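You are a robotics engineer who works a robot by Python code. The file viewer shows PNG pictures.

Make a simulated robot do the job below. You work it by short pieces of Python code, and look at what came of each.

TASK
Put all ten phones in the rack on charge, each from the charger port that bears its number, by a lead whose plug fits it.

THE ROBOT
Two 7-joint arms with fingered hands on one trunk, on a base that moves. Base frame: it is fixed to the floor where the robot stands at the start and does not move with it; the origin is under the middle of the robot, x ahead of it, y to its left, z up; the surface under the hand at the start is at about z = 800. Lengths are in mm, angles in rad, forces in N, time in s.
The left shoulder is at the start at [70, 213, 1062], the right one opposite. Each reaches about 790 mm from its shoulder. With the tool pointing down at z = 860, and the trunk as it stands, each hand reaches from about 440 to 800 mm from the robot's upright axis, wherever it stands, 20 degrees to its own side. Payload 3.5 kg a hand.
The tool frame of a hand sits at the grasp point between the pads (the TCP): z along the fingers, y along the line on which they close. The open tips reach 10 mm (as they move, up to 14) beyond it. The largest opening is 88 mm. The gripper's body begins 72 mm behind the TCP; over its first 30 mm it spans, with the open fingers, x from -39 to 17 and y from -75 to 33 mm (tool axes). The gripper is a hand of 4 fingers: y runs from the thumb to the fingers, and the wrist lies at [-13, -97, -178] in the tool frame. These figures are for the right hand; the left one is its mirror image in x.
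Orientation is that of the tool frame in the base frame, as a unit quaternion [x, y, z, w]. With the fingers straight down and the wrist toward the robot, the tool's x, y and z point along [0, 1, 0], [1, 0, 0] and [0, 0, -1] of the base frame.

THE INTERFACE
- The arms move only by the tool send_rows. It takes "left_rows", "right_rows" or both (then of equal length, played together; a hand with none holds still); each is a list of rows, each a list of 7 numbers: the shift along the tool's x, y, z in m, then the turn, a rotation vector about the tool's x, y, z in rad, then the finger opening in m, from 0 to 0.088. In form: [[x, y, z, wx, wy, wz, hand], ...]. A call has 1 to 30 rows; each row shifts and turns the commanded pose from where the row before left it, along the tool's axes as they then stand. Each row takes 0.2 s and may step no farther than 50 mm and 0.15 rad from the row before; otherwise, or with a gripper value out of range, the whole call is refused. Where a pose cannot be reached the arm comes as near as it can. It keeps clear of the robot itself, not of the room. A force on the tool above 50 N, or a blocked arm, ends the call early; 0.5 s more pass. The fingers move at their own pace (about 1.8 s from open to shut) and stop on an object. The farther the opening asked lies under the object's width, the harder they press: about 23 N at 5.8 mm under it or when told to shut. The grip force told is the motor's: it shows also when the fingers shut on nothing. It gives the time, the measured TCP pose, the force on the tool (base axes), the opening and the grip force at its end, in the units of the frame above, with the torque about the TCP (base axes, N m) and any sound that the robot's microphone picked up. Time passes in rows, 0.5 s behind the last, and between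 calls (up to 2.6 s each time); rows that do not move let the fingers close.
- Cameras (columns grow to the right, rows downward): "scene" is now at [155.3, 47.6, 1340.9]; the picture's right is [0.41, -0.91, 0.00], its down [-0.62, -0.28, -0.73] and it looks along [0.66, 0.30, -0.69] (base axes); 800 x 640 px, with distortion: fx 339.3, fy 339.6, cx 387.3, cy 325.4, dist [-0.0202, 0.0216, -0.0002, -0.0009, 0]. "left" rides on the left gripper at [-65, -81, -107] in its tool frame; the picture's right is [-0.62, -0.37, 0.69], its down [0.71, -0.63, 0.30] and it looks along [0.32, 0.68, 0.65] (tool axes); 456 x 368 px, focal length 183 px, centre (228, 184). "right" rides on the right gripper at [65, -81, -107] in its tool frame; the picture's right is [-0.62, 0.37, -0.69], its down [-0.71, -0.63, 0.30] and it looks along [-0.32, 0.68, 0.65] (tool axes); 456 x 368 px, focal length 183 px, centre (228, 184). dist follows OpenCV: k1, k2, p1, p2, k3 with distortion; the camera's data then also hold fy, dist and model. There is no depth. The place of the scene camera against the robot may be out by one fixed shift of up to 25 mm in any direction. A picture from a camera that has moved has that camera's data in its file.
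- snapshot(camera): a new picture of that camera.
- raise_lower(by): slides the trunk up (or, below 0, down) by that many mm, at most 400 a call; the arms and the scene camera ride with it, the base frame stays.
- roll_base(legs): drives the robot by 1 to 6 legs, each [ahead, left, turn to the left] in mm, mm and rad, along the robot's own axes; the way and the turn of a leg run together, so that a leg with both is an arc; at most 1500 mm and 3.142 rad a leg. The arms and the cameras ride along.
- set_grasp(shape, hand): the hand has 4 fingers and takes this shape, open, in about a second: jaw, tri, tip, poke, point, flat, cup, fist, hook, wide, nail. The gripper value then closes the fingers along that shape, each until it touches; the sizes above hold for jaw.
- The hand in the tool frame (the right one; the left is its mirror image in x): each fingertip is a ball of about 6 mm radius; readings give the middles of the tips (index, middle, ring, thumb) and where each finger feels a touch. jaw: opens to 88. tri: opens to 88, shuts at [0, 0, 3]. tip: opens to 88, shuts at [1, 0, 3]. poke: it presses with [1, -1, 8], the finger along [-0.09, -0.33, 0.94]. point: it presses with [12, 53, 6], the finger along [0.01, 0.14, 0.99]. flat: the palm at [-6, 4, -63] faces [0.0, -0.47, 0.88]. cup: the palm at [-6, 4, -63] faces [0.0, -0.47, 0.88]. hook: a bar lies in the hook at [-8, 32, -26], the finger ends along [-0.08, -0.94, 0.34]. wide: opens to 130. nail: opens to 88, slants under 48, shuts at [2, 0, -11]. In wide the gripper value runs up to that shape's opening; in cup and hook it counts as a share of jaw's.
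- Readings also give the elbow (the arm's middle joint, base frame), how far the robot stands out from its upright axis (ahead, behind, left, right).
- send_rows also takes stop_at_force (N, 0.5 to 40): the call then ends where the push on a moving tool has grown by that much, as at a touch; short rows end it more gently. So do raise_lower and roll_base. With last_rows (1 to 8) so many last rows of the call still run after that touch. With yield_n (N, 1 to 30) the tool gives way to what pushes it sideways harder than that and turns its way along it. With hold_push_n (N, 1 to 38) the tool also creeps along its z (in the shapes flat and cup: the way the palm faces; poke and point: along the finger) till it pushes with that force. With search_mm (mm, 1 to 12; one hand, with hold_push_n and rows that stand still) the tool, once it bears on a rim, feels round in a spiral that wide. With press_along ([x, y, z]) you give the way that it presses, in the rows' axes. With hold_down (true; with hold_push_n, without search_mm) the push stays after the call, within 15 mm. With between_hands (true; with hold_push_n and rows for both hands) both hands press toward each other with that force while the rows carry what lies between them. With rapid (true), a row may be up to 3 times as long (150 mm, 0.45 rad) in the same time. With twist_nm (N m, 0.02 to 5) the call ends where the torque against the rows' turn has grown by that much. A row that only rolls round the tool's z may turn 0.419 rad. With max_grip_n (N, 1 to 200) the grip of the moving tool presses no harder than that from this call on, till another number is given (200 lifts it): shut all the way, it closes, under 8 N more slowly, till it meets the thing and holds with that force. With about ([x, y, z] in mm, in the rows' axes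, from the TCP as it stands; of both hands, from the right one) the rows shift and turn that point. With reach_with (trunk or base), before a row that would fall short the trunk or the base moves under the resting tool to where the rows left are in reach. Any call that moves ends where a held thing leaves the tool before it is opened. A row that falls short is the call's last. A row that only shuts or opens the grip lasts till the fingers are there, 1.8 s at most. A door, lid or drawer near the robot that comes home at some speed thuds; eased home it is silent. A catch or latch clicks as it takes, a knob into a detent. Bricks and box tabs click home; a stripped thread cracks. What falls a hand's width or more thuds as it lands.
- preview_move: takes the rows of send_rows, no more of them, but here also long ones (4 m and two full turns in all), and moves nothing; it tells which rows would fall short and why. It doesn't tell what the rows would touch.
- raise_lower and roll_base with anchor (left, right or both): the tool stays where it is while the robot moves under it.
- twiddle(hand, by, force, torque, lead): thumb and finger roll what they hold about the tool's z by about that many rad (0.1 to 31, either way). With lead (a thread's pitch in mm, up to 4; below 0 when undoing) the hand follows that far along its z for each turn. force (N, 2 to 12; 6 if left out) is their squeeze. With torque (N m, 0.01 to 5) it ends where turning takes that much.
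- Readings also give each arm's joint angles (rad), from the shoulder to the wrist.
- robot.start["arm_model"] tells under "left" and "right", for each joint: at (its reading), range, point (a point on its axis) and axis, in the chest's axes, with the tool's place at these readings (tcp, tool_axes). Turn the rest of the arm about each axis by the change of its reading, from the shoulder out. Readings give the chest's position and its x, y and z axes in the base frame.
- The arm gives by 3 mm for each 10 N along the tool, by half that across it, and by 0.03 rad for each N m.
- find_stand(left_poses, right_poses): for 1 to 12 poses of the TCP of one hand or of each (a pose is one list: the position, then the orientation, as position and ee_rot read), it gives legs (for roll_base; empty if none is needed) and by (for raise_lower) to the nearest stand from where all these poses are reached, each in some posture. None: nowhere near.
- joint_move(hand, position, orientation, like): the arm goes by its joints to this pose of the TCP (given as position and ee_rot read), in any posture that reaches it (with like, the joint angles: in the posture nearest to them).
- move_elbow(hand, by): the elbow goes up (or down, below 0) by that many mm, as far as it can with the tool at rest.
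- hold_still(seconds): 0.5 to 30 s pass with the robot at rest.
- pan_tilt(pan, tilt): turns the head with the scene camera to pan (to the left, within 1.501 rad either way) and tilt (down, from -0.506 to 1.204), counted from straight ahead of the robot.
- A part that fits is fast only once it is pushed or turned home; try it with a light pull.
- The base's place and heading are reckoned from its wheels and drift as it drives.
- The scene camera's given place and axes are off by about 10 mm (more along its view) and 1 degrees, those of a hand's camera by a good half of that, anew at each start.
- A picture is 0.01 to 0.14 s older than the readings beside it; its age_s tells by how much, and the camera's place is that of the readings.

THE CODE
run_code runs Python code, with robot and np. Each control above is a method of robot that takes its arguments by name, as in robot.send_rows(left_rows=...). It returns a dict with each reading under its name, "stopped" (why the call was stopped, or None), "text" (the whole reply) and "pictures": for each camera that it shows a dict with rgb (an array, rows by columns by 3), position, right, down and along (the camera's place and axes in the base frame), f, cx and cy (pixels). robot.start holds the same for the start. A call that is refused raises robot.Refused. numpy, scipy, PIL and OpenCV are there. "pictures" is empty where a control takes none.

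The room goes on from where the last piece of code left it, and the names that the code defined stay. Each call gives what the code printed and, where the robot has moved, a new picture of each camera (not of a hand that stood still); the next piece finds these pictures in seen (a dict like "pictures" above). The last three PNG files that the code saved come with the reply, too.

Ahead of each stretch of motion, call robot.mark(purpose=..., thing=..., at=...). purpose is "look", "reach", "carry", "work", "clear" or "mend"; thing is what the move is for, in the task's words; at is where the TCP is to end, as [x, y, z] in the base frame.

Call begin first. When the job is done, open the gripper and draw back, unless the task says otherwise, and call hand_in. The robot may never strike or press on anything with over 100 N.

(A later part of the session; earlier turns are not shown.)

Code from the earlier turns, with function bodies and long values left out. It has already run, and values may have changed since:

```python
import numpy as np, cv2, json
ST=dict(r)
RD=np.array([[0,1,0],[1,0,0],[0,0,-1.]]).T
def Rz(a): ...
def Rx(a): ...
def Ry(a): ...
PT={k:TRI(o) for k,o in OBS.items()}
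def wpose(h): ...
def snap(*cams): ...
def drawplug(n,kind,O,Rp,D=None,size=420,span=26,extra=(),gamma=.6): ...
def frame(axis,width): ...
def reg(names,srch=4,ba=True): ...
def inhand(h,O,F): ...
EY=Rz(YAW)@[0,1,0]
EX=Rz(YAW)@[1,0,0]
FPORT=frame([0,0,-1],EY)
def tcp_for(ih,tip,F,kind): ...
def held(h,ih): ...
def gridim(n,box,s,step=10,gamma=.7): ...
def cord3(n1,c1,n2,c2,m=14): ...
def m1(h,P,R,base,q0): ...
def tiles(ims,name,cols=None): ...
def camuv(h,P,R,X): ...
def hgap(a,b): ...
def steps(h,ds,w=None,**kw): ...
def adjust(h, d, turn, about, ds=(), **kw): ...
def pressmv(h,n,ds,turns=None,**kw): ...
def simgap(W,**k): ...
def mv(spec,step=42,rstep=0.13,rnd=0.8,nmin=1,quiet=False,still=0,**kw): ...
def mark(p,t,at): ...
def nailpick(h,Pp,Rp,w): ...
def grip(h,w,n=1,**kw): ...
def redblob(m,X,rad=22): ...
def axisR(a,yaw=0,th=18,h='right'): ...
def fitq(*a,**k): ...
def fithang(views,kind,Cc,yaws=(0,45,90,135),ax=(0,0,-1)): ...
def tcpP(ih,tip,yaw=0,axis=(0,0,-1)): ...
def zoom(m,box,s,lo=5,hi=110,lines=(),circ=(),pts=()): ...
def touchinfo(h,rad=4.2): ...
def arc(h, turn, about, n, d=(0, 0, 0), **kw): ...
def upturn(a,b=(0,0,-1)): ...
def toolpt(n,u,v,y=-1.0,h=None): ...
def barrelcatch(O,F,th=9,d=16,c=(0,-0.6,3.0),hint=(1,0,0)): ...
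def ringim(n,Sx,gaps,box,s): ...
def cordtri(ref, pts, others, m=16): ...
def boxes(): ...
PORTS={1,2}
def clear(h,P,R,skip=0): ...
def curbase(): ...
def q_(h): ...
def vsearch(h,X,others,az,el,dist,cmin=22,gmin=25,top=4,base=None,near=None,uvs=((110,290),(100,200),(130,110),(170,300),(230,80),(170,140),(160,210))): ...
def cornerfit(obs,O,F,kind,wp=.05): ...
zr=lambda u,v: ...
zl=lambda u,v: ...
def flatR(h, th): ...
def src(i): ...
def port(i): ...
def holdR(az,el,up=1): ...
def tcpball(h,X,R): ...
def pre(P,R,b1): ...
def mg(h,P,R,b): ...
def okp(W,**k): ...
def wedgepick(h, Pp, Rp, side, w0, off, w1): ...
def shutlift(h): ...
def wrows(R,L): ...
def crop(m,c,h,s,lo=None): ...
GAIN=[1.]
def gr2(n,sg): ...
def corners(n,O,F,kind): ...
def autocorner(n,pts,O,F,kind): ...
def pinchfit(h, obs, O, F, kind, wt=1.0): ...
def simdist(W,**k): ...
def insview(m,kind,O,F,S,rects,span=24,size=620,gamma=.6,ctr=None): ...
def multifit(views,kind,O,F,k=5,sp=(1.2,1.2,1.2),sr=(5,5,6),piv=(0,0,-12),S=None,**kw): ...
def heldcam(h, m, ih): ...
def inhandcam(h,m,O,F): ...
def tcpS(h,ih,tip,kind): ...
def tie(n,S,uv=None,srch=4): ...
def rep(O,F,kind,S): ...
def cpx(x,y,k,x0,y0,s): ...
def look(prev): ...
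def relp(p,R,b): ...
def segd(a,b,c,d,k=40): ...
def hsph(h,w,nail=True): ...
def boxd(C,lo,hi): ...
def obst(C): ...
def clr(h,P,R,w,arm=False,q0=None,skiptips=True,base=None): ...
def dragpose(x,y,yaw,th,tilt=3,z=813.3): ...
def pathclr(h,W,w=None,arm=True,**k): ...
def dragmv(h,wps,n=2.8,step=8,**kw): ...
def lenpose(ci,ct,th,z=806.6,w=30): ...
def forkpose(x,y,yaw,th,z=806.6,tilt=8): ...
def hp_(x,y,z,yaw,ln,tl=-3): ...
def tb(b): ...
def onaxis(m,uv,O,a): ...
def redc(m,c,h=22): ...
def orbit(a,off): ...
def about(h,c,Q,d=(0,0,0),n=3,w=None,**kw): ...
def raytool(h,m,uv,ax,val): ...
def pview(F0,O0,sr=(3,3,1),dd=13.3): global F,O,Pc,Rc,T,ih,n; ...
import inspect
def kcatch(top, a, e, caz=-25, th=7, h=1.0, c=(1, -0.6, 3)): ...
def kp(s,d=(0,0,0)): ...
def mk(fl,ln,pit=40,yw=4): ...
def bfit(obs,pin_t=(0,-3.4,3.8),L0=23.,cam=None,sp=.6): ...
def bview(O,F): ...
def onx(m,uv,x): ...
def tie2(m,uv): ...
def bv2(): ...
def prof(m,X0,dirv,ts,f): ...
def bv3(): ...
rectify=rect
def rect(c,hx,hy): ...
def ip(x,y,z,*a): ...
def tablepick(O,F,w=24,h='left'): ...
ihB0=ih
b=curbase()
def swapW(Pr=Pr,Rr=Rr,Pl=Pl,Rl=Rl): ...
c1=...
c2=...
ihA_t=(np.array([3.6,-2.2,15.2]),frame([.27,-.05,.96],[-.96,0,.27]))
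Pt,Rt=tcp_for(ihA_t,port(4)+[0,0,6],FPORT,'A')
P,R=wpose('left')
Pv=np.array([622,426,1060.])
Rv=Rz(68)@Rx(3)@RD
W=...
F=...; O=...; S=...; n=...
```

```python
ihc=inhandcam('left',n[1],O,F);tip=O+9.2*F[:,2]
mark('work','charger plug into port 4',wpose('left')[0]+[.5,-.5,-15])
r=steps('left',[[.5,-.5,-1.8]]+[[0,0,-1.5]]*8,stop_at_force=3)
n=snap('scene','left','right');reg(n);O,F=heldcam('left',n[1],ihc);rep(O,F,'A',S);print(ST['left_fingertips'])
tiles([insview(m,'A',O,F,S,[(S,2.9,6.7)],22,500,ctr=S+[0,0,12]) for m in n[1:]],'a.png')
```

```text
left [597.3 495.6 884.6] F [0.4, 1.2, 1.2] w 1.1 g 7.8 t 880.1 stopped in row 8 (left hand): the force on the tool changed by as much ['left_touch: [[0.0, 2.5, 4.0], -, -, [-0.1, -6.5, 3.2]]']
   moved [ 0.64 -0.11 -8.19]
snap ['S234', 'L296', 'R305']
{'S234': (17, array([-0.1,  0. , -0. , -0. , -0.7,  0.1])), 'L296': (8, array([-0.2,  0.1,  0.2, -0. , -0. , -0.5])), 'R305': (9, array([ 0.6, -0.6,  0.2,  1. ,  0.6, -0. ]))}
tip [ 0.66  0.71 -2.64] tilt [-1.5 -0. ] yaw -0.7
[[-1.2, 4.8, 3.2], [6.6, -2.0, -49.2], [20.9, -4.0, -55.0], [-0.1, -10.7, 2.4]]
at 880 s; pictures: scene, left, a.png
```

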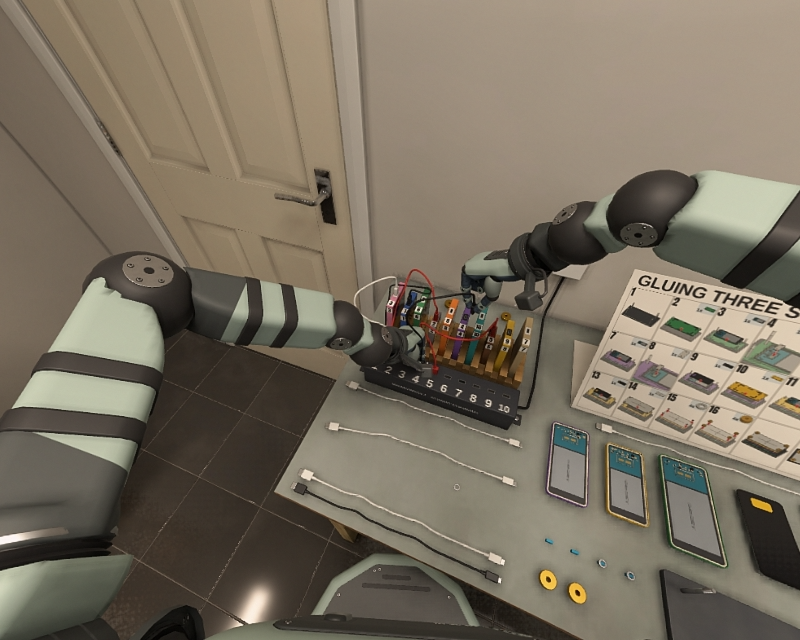

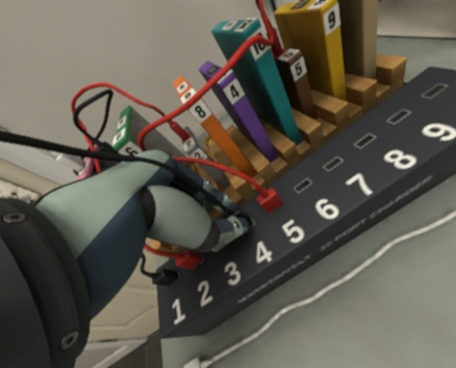

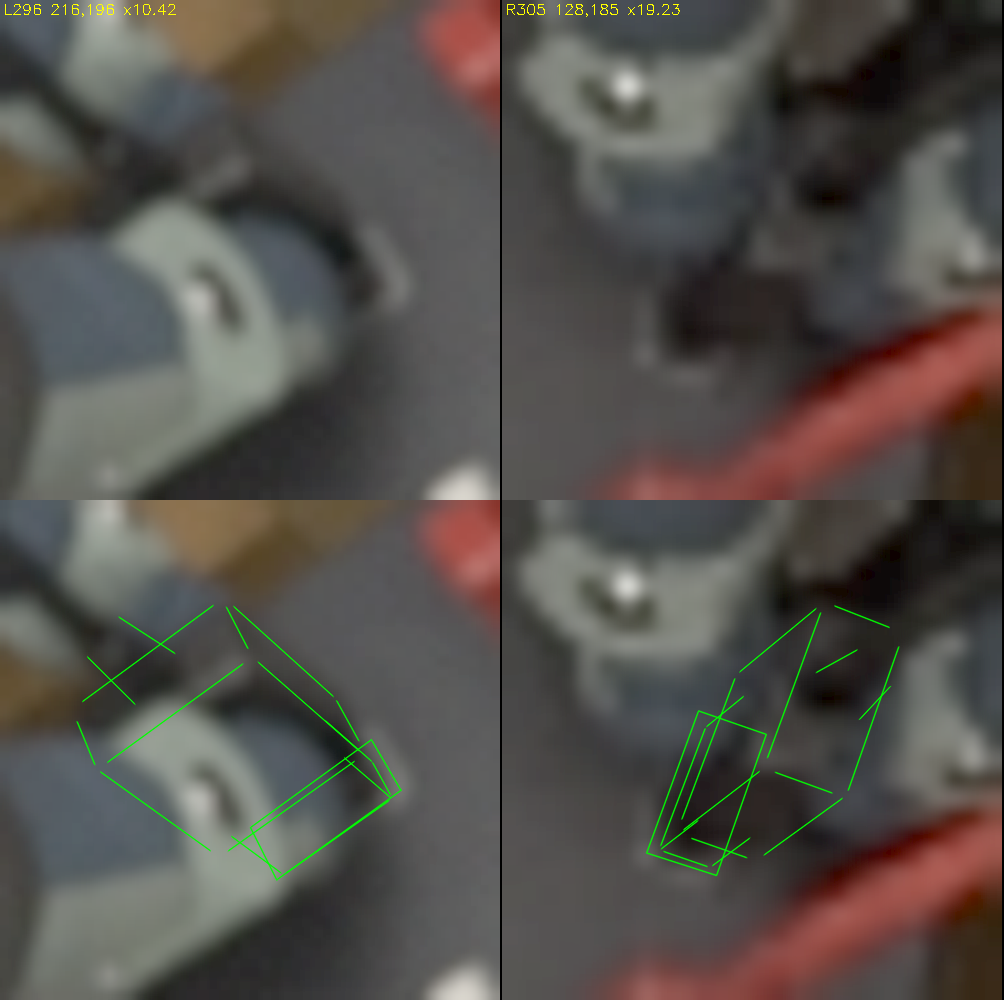

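```python
r=pressmv('left',17,[[-.5,.25,0]]*4+[[0,0,0]]*5,max_grip_n=18);print(ST['left_fingertips'])
n=snap('scene','left','right');reg(n);O,F=heldcam('left',n[1],ihc);rep(O,F,'A',S)
tiles([insview(m,'A',S+[0,0,.3],FPORT,S,[],22,500,ctr=S+[0,0,10]) for m in n[1:]],'a.png')
```

```text
left [598.4 497.5 876.7] F [-0.6, -0.1, 16.4] w 0.0 g 17.7 t 882.1  ['left_mean force: [0.53, -0.05, 14.4]', 'left_touch: [[-1.0, 1.2, 2.3], -, -, [0.0, -5.5, 3.1]]']
   moved [ 1.28  1.91 -7.86]
[[-1.0, 4.3, 4.0], [6.6, -2.0, -49.2], [20.9, -4.0, -55.0], [-0.3, -9.8, 2.4]]
snap ['S235', 'L297', 'R306']
{'S235': (18, array([-0.2, -0. , -0.1, -0. , -0.8,  0.2])), 'L297': (8, array([ 0. , -0.6, -0.7, -0.1, -0. , -1.1])), 'R306': (9, array([-0.1, -0.6, -0.5,  0.7, -0.7,  0.2]))}
tip [ 1.05  0.97 -8.8 ] tilt [-0.8 -0.4] yaw -0.6
at 882 s; pictures: scene, left, a.png
```

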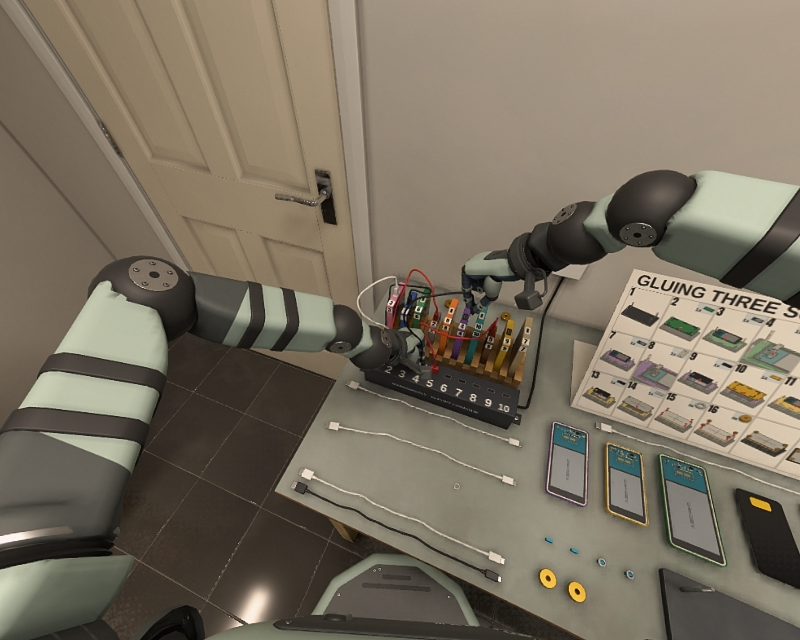

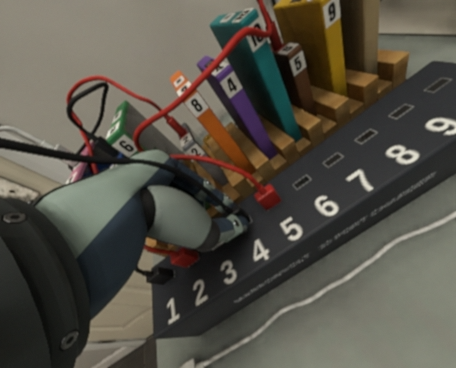

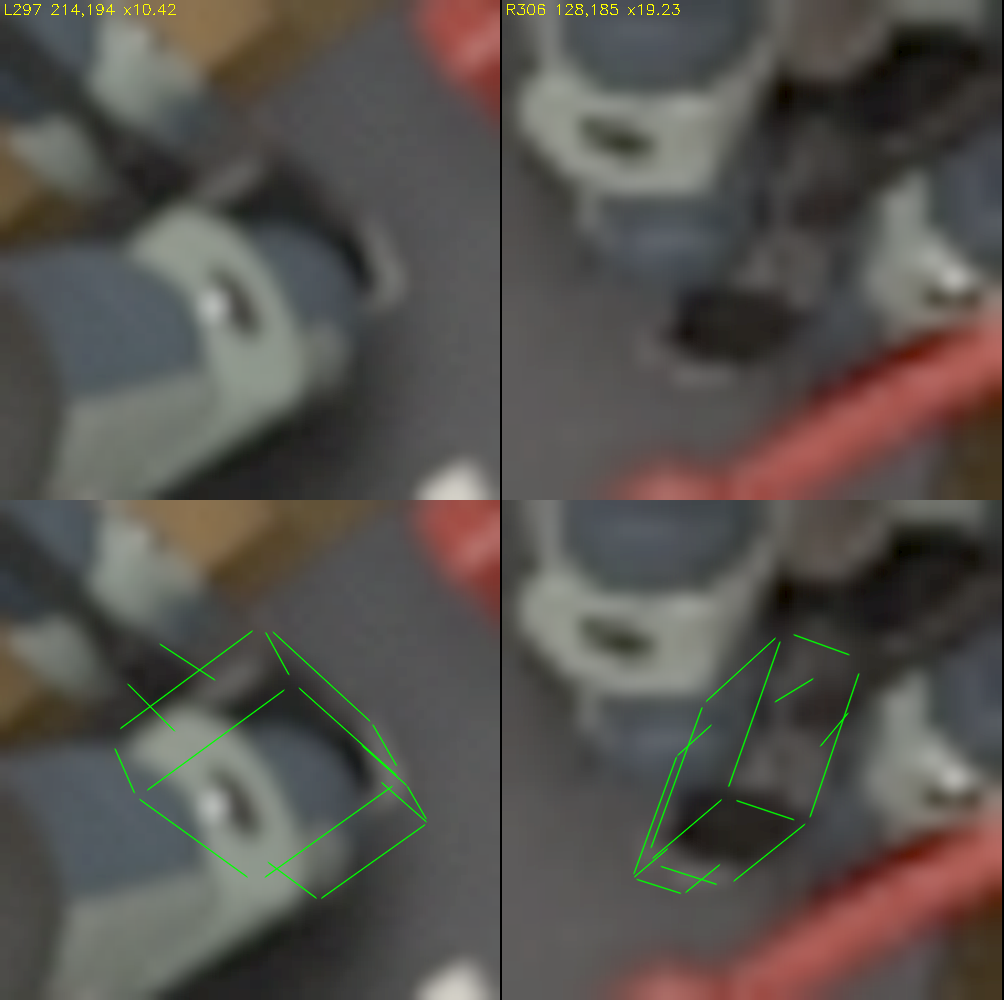

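```python
r=pressmv('left',19.5,[[-.6,0,0],[-.5,0,0]]+[[0,0,0]]*5,max_grip_n=21);print(ST['left_fingertips'])
n=snap('scene','left','right');reg(n);O,F=heldcam('left',n[1],ihc);rep(O,F,'A',S)
tiles([insview(m,'A',S+[0,0,.3],FPORT,S,[],22,500,ctr=S+[0,0,10]) for m in n[1:]],'a.png')
```

```text
left [596.1 497.1 873.7] F [1.1, 0.6, 20.6] w 0.0 g 20.8 t 883.7  ['left_mean force: [1.46, 0.6, 17.46]', 'left_touch: [[0.0, 1.9, 4.3], -, -, [-0.4, -6.0, 2.8]]', 'heard: snap']
   moved [-1.43  0.32 -3.78]
[[-1.0, 4.3, 4.0], [6.6, -2.0, -49.2], [20.9, -4.0, -55.0], [0.6, -9.1, 1.8]]
snap ['S236', 'L298', 'R307']
{'S236': (16, array([-0.1, -0. , -0.1,  0. , -0.7,  0.2])), 'L298': (8, array([ 0.3, -1.1, -0.3,  0.9,  0.5,  0.2])), 'R307': (9, array([-0.1, -0.7, -0.6,  0.7, -0.8,  0.4]))}
tip [  0.6    0.62 -13.29] tilt [-0.6 -0.4] yaw -0.5
at 884 s; pictures: scene, left, a.png
```

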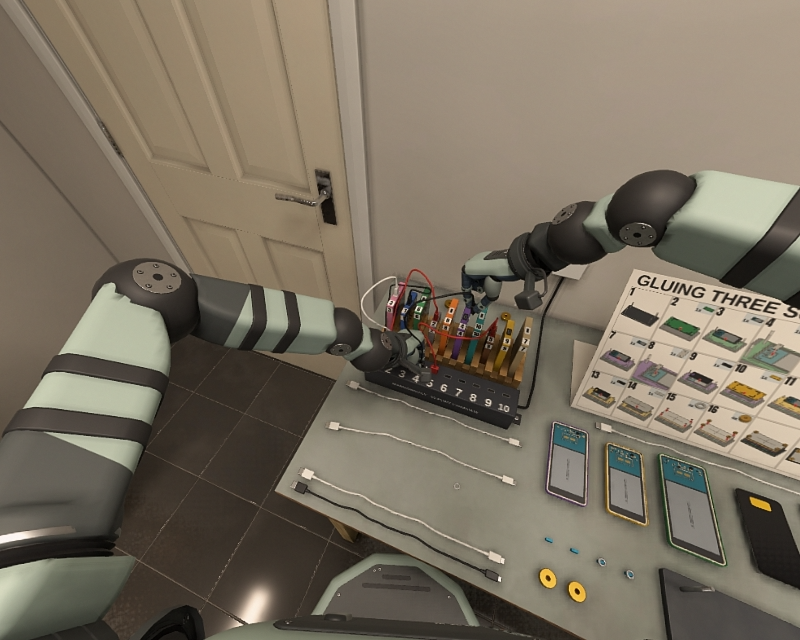

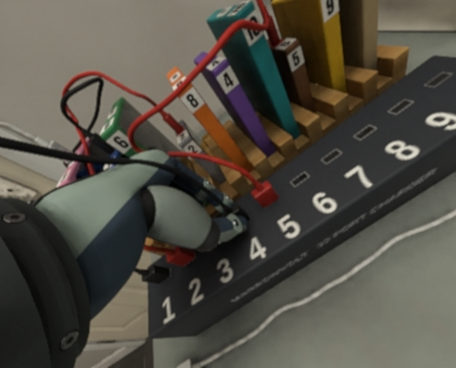

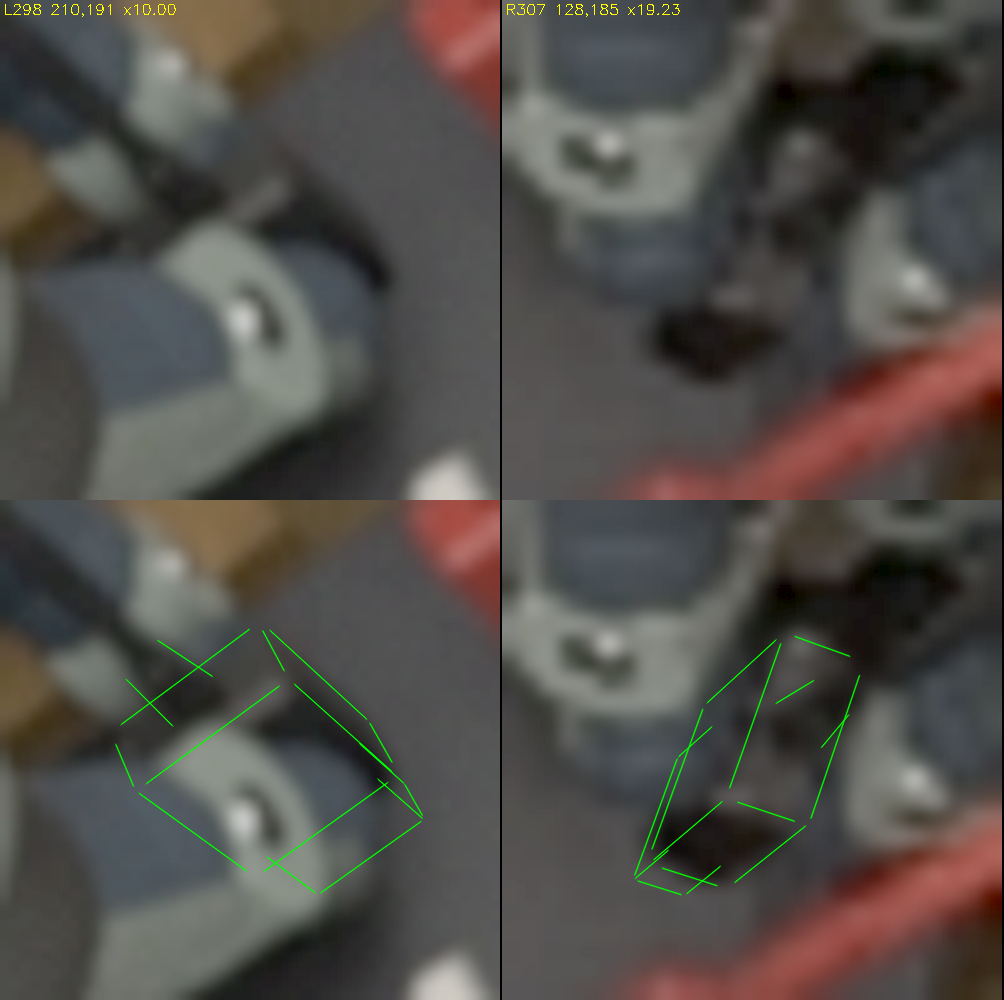

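```python
r=steps('left',[[1.5,-.6,5.5],[1.1,-.4,4.5],[.4,0,3.5],[0,0,0],[0,0,0],[0,0,0]])
PORTS.add(4)
n=snap('scene','right');reg(n);P,R=wpose('right');print(ST['right_fingertips'],ST['right_touch'])
O0=P+R@(np.array([1.,-.7,3.2])+12.5*ihB0[1][:,2]);O,F=multifit(n,'M',O0,R@ihB0[1],k=6,sp=(1.2,1.2,1.2),sr=(4,4,6));ihB=inhand('right',O,F);print('pinch',ihB[0]-12.5*ihB[1][:,2])
tiles([drawplug(m,'M',O,F,size=450,span=24,gamma=.6) for m in n],'a.png')
```

```text
left [597.2 496.7 875.6] F [-0.2, 0.4, -1.4] w 0.0 g 20.7 t 885.0  ['left_mean force: [-0.24, -0.09, -0.89]', 'left_touch: [[-0.9, 1.8, 3.1], -, -, [-0.1, -6.3, 2.5]]']
   moved [ 0.8  -0.33  2.39]
snap ['S237', 'R308']
{'S237': (16, array([-0.1,  0. ,  0. , -0.1, -0.8,  0.1])), 'R308': (9, array([ 0.4, -0.3,  0.1,  0.3,  0.6,  0.3]))}
[[1.2, 6.0, 3.8], [-7.1, -1.6, -49.2], [-20.9, -3.2, -55.0], [0.9, -8.6, 2.1]] [[0.5, 2.6, 4.1], None, None, [0.3, -3.8, 3.1]]
36.3 tip [ 622.1  419.6 1039.3] tilt [ 9.8 -8.2] yaw -22.2
36.0 tip [ 622.6  420.3 1038.4] tilt [ 9.9 -6.5] yaw -24.3
33.0 tip [ 623.8  420.4 1038.9] tilt [12.5 -7. ] yaw -15.9
32.7 tip [ 623.5  420.9 1038.8] tilt [12.4 -5.5] yaw -20.1
in hand right [-2.89 -2.68 15.02] axis [-0.26 -0.07  0.96] width [-0.96  0.02 -0.26]
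pinch [ 0.39 -1.83  2.99]
at 885 s; pictures: scene, a.png
```

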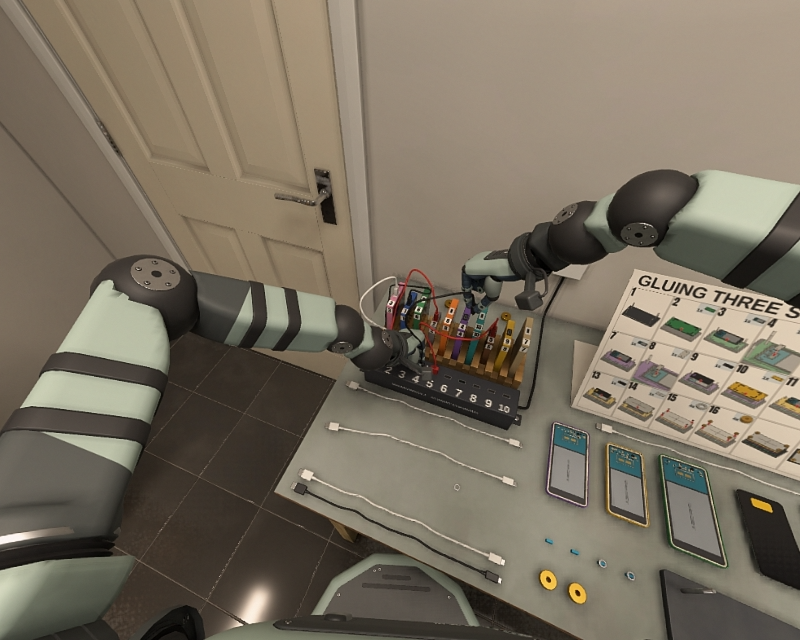

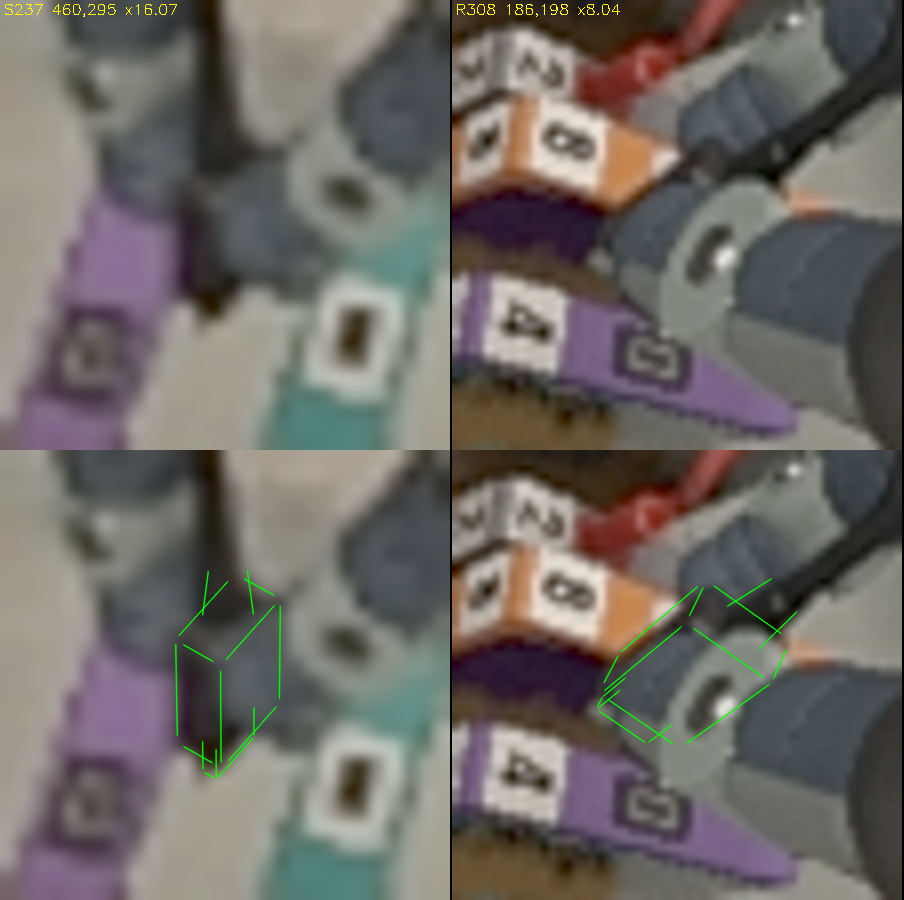

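```python
S=PT['purple'].copy();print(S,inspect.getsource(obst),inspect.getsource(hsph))
ihB=(np.array([-2.8,-2.0,15.1]),frame([-.26,-.05,.96],[-.96,.02,-.26]))
Pt,Rt=tcpS('right',ihB,S+[0,0,9],'M');print(Pt,Rt.T,m1('right',Pt,Rt,b,q_('right')),clr('right',Pt,Rt,6,True),clr('right',Pt-[0,0,14.6],Rt,6,True))
for k in('teal','orange','purple','blue','pink','green'): print(k,PT[k])
res=vsearch('left',S+[0,0,5],[('right',Pt,Rt),('right',Pt-[0,0,15],Rt),('right',Pt+[-20,-10,40],Rt)],az=(-40,-25,-10,0,10),el=(12,22,32),dist=(150,180,210),cmin=30,gmin=25,near=(np.array([540,520,960.]),Ry(-25)@RD),top=8)
```

```text
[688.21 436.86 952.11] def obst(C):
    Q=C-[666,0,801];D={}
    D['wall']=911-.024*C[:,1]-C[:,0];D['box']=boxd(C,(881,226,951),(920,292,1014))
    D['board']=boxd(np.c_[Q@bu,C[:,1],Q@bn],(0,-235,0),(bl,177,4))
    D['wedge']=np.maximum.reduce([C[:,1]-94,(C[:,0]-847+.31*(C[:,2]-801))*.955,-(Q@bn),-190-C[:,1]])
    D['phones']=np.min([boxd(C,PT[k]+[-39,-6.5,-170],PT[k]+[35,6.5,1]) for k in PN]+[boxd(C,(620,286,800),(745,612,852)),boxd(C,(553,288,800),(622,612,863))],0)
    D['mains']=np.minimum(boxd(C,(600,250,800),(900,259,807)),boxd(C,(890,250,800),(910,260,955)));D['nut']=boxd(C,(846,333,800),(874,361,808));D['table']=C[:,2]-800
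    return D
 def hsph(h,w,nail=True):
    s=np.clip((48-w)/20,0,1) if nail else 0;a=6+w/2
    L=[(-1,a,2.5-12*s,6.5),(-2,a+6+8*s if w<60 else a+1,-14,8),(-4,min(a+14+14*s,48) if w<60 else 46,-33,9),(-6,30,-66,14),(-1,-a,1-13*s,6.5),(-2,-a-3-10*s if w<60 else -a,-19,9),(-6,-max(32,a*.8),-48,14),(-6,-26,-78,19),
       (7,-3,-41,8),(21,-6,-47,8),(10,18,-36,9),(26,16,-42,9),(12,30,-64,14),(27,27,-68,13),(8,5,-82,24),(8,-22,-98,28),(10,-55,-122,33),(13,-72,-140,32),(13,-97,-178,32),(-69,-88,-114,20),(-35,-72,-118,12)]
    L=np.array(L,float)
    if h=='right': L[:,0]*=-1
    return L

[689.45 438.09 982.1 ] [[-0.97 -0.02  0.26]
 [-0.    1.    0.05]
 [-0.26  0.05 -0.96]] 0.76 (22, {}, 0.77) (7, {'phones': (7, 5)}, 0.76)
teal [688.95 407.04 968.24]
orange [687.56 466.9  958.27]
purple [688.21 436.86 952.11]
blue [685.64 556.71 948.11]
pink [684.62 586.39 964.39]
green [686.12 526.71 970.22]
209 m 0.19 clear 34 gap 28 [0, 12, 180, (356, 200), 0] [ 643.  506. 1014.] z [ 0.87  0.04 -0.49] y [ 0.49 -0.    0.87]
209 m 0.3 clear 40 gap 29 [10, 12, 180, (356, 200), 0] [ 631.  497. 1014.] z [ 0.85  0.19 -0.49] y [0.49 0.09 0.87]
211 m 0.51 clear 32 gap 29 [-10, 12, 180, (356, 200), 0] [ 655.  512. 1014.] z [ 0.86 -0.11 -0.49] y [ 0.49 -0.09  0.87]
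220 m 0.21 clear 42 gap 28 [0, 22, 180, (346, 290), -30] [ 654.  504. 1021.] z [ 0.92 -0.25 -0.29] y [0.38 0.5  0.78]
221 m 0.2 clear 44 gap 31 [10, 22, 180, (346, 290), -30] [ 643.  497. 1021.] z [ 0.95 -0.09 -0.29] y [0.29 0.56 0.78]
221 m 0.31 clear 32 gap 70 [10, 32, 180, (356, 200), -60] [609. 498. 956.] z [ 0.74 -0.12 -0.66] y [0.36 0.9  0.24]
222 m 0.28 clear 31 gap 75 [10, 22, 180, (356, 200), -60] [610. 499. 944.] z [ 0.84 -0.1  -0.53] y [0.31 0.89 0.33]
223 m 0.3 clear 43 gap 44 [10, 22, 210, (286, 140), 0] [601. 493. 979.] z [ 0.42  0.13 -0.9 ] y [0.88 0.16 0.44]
at 885 s; pictures: none, as the robot has not moved
```

```python
RL=Rz(-6)@Ry(-36)@Rx(-6)@RD;PL=np.array([565,512,985.]);print(camuv('left',PL,RL,S+[0,0,10]),m1('left',PL,RL,b,q_('left')),hgap(('left',PL,RL),('right',Pt,Rt)))
mark('clear','charger plug in port 4',PL)
r=steps('left',[[0,0,-.5],[0,0,0],[0,0,0]],w=20)
P,R=wpose('left');P2,R2=wpose('right')
W1={'left':[(P-30*R[:,2],R,21,14),(P-88*R[:,2]+[-3,4,0],R,22,24)]}
mv(W1,step=24,stop_at_force=None) if False else mv(W1,step=24)
W={'left':[(np.array([572,522,975.]),Ry(-15)@R,22),(PL,RL,22)],'right':[(Pt+[-25,-6,55],Rt,0),(Pt+[-3,0,18],Rt,0,20),(Pt,Rt,0,10)]}
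simgap(W,step=26)
if okp(W,step=26):
    mark('carry','phone plug to phone 4',Pt);r=mv(W,step=26,still=2)
    n=snap('scene','left','right');reg(n)
    O,F=held('right',ihB)
    tiles([insview(m,'M',O,F,S,[(S,3.7,1.2)],26,600,ctr=S+[0,0,14]) for m in n],'a.png')
```

```text
(array([279., 158., 258.]), array([ 428.,  473., 1028.])) 0.4 98.03605787308443
left [597.1 495.5 877.5] F [-2.1, -1.0, 2.7] w 21.6 g 0.0 t 886.7  ['left_mean force: [-2.44, -0.28, 2.42]']
   moved [-0.11 -1.2   1.9 ]
left [588.5 523.5 961.1] F [-0.4, 1.0, 0.6] w 23.0 g 0.0 t 888.4  []
   err [-0.8  1.4 -2. ] [-0.3  0.2  0.1] q [1.9, 0.4, 1.0, 1.8, 0.5, 0.3, -0.5]
gaps [75, 74, 79, 83, 83, 86, 91, 95, 99]
left [565.9 512.1 984.6] F [-0.1, -0.1, 0.1] w 23.0 g 0.1 t 891.6  ['left_mean force: [-0.04, -0.04, -0.11]']
   err [ 2.2  0.4 -1. ] [ 0.1  0.3 -0.4] q [1.7, 0.5, 0.7, 2.1, -0.6, 0.9, -1.5]
right [689.7 438.2 982.2] F [0.2, -0.2, -0.8] w 1.8 g 7.0 t 891.6  ['right_mean force: [0.14, 0.06, -0.03]', 'right_touch: [[1.8, 2.2, 2.9], -, -, [0.4, -5.5, 3.2]]']
   err [0.6 0.3 0.3] [-0.  -0.1 -0.2] q [1.7, 0.4, 1.0, 0.9, 0.6, -1.0, -1.7]
snap ['S238', 'L299', 'R309']
{'S238': (19, array([-0.2, -0. , -0.1,  0. , -0.7,  0.1])), 'L299': (5, array([ 0.5, -0.6,  0.3,  0.5,  0.2, -0.6])), 'R309': (3, array([-0.2, -0.5, -0.1,  0.5, -0.2,  0.4]))}
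at 892 s; pictures: scene, right, left, a.png
```

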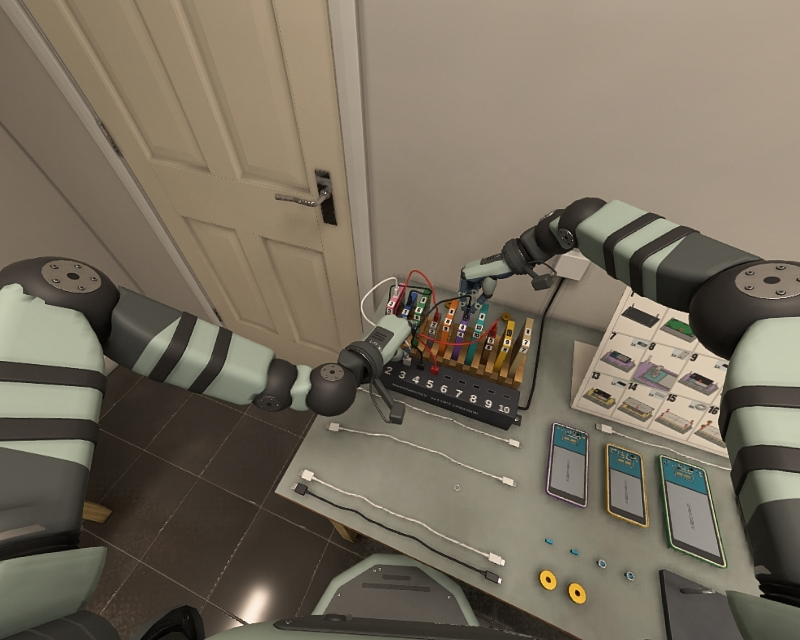

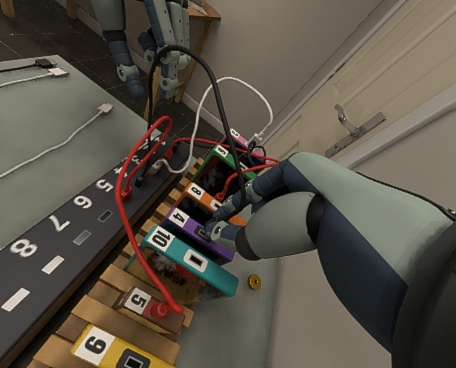

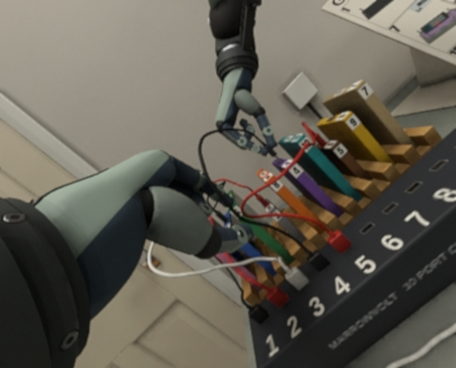

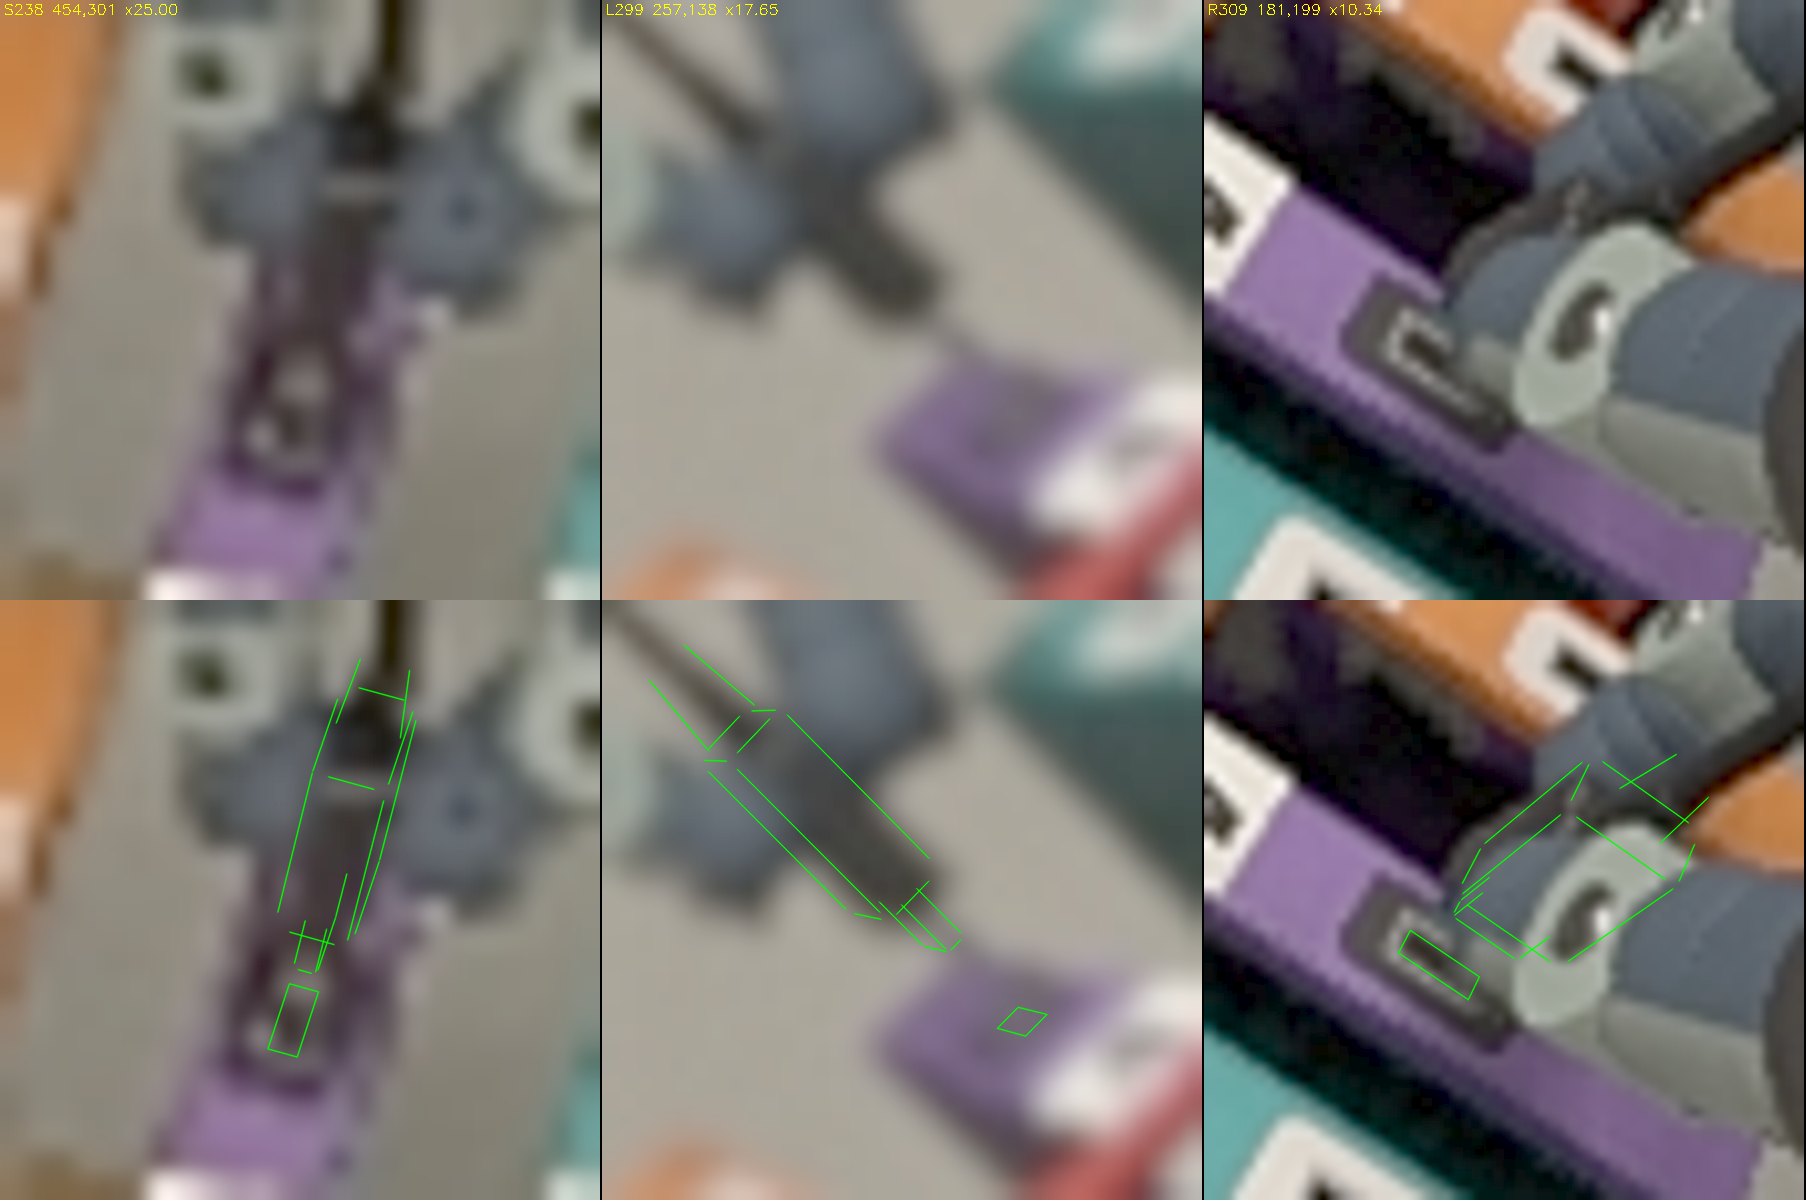

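```python
def topview(m,S,s=14,gam=.7,L=None):
    L=L or [((-6.4,-30),(-6.4,30)),((6.4,-30),(6.4,30)),((-1.2,-3.7),(1.2,-3.7)),((-1.2,3.7),(1.2,3.7)),((-1.2,-3.7),(-1.2,3.7)),((1.2,-3.7),(1.2,3.7)),((-9,-17),(9,-17)),((-9,-8),(9,-8)),((-9,8),(9,8))]
    return rectify(m,S,-EY,EX,(-12,12),(-36,34),s=s,gam=gam,lines=L)
tiles([topview(m,S,12) for m in n+['R286','R284','S220']],'a.png')
```

```text
at 892 s; pictures: a.png
```

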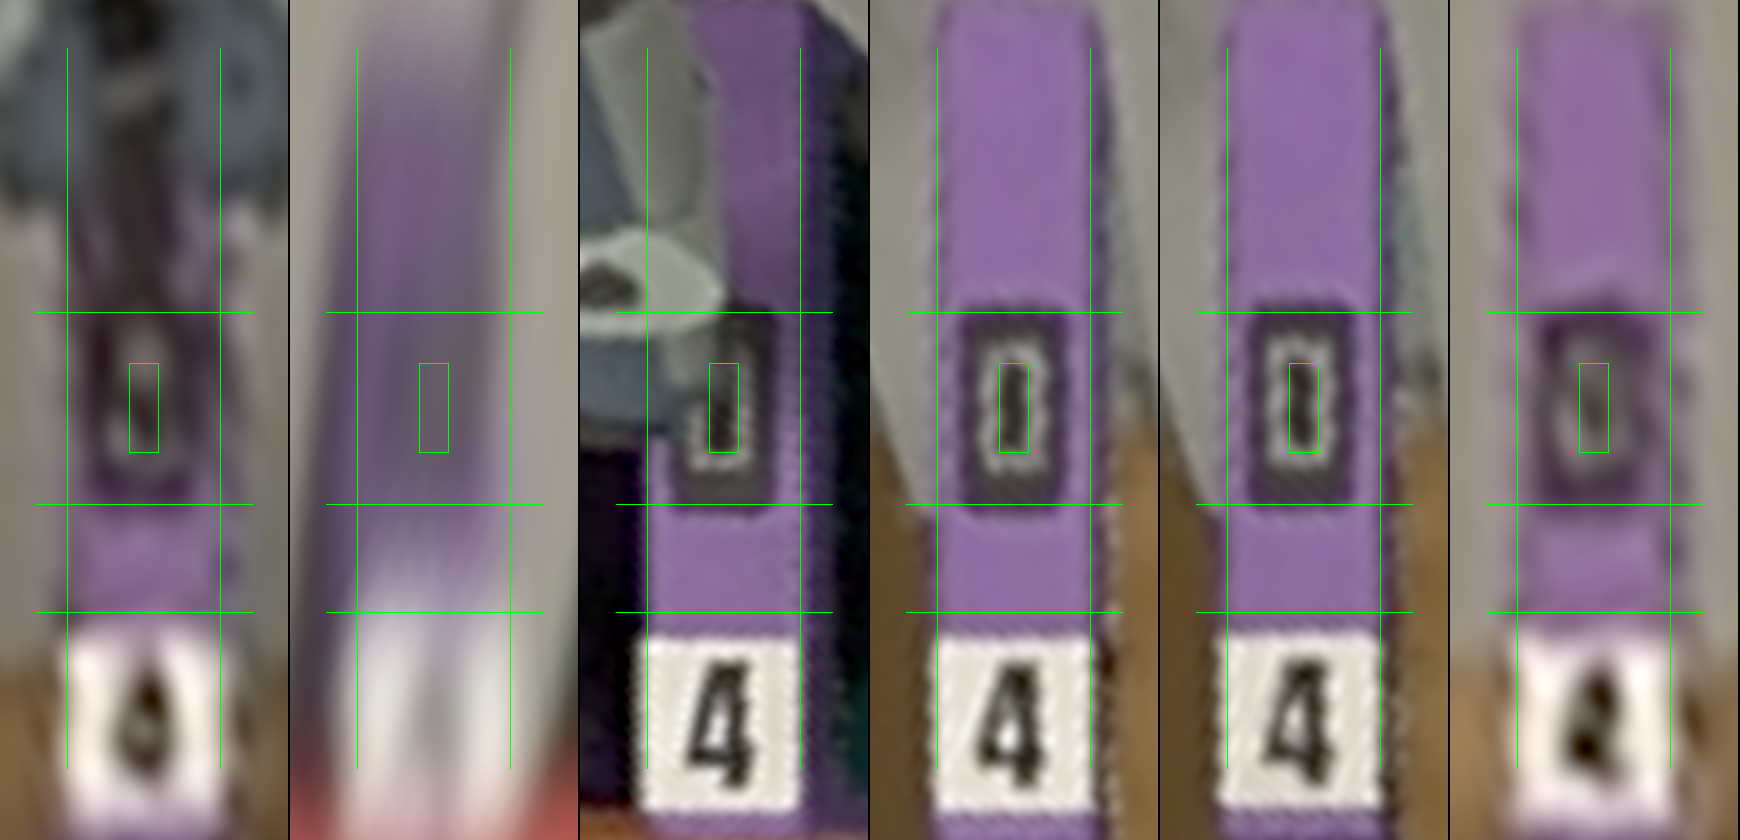

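```python
GAIN[0]=1.5;O,F=multifit(n,'M',O,F,k=6,S=S,sp=(1.,1.,1.),sr=(3,3,5))
def frontview(m,X,zr=(-15,38),s=14,L=None,gam=.8):
    return rectify(m,X,-EY,[0,0,1],(-14,14),zr,s=s,gam=gam,lines=L or [((-3.1,0),(-3.1,36)),((3.1,0),(3.1,36)),((-6.4,-14),(-6.4,0)),((6.4,-14),(6.4,0)),((-9,0),(9,0))]+[((-5,z),(-4,z)) for z in range(5,36,5)])
tiles([frontview(n[1],S),frontview(n[1],S-35.5*EX,(-35,18)),frontview(n[0],S)]+[insview(m,'M',O,F,S,[(S,3.7,1.2)],20,370,ctr=S+[0,0,16]) for m in n],'a.png')
```

```text
79.4 tip [-1.6 -0.2  8.6] tilt [-3.5  1.2] yaw 1.0
78.4 tip [-1.8 -0.   7.9] tilt [-4.7  0.9] yaw 2.0
76.0 tip [-1.9 -0.2  8.8] tilt [-4.8  1.9] yaw 0.5
75.8 tip [-1.5 -0.2  8.6] tilt [-3.2  0.9] yaw 2.1
at 892 s; pictures: a.png
```

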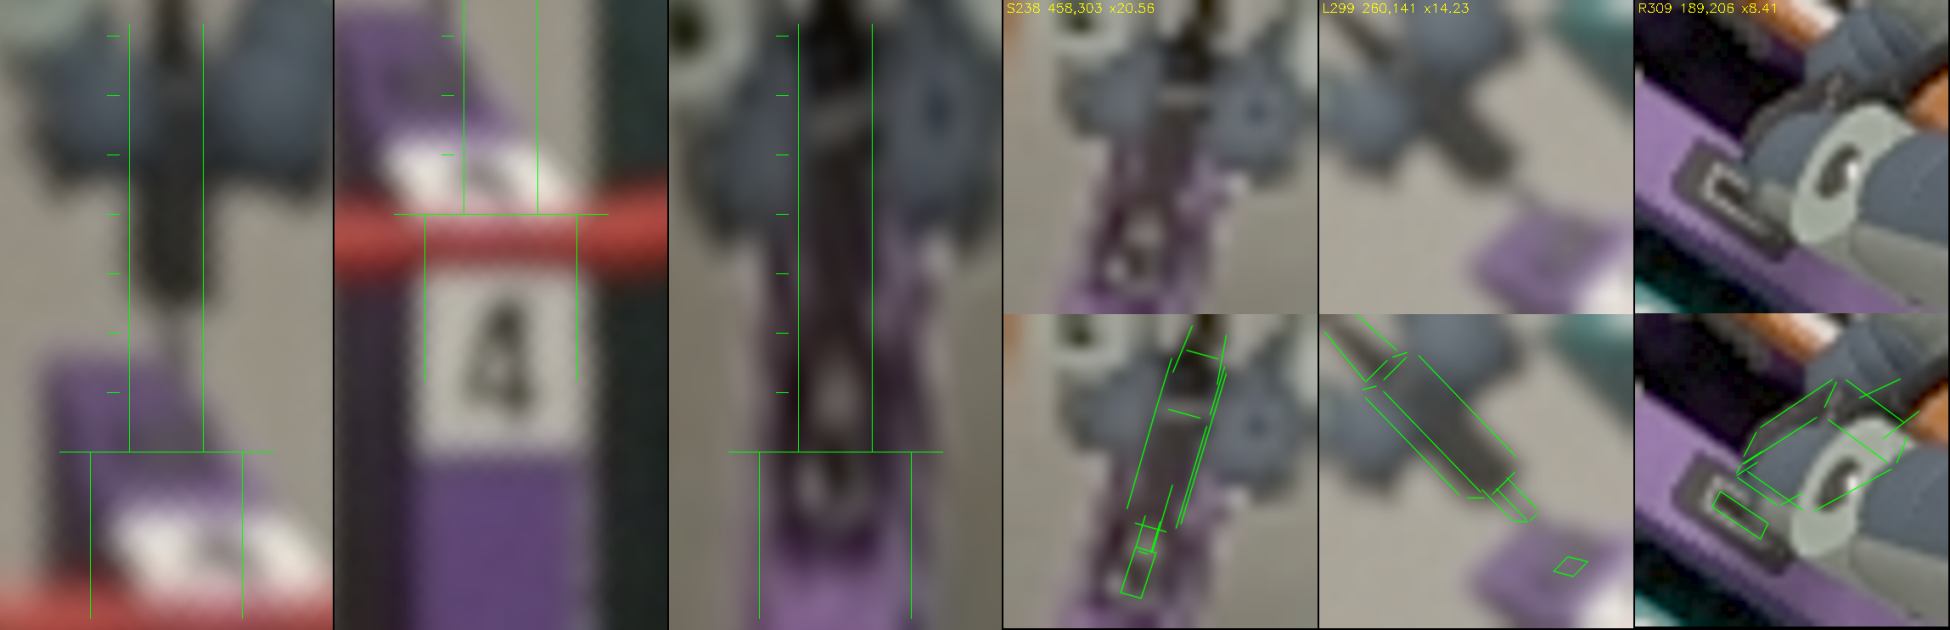

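```python
tip=S+[-1.7,-.35,8.4];Fm=frame([np.radians(-3.8),np.radians(.9),-1],F[:,0]);Om=tip-5.6*Fm[:,2];ihB=inhand('right',Om,Fm);ihc=inhandcam('right',n[2],Om,Fm);d=S+[0,.15,2.7]-tip
mark('work','phone plug into phone 4',wpose('right')[0]+d-[0,0,8])
r=adjust('right',d*[1,1,.5],upturn(Fm[:,2])*.9,tip,[[0,0,d[2]*.5],[0,0,0]])
n=snap('scene','left','right');reg(n)
O,F=heldcam('right',n[2],ihc);rep(O,F,'M',S)
O,F=multifit(n,'M',O,F,k=5,S=S,sp=(.7,.7,.7),sr=(2.5,2.5,4))
def sview(kind,O,F,w=3.7):
    tiles([frontview(n[1],S),topview(n[2],S,10)]+[insview(m,kind,O,F,S,[(S,w,1.2)],20,370,ctr=S+[0,0,12]) for m in n],'a.png')
sview('M',O,F)
```

```text
in hand right [-1.58 -2.41 16.35] axis [-0.2  -0.03  0.98] width [-0.98  0.04 -0.19]
right [689.5 437.9 977.8] F [0.0, -0.8, 0.6] w 1.8 g 6.4 t 892.3  ['right_touch: [[1.5, 2.0, 3.2], -, -, [1.1, -5.0, 3.3]]']
   moved [-0.11 -0.17 -4.58]
snap ['S239', 'L300', 'R310']
{'S239': (19, array([-0.1,  0. , -0.1, -0.1, -0.7,  0.1])), 'L300': (5, array([ 0.5, -0.7,  0.2,  0.5,  0.2, -0.7])), 'R310': (3, array([-0.2, -0.2, -0.1,  0.2, -0.3,  0. ]))}
tip [ 0.04 -0.24  3.25] tilt [-0.7  0.1] yaw 0.9
74.0 tip [ 0.3 -0.1  3.6] tilt [-0.1  0.3] yaw 1.4
73.7 tip [0.3 0.1 3.3] tilt [-0.6  0.6] yaw 1.8
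73.4 tip [ 0.7 -0.2  3.3] tilt [ 2.7 -1.2] yaw 3.3
72.6 tip [-0.   0.7  3.5] tilt [-1.   1.8] yaw 3.3
at 892 s; pictures: scene, right, a.png
```

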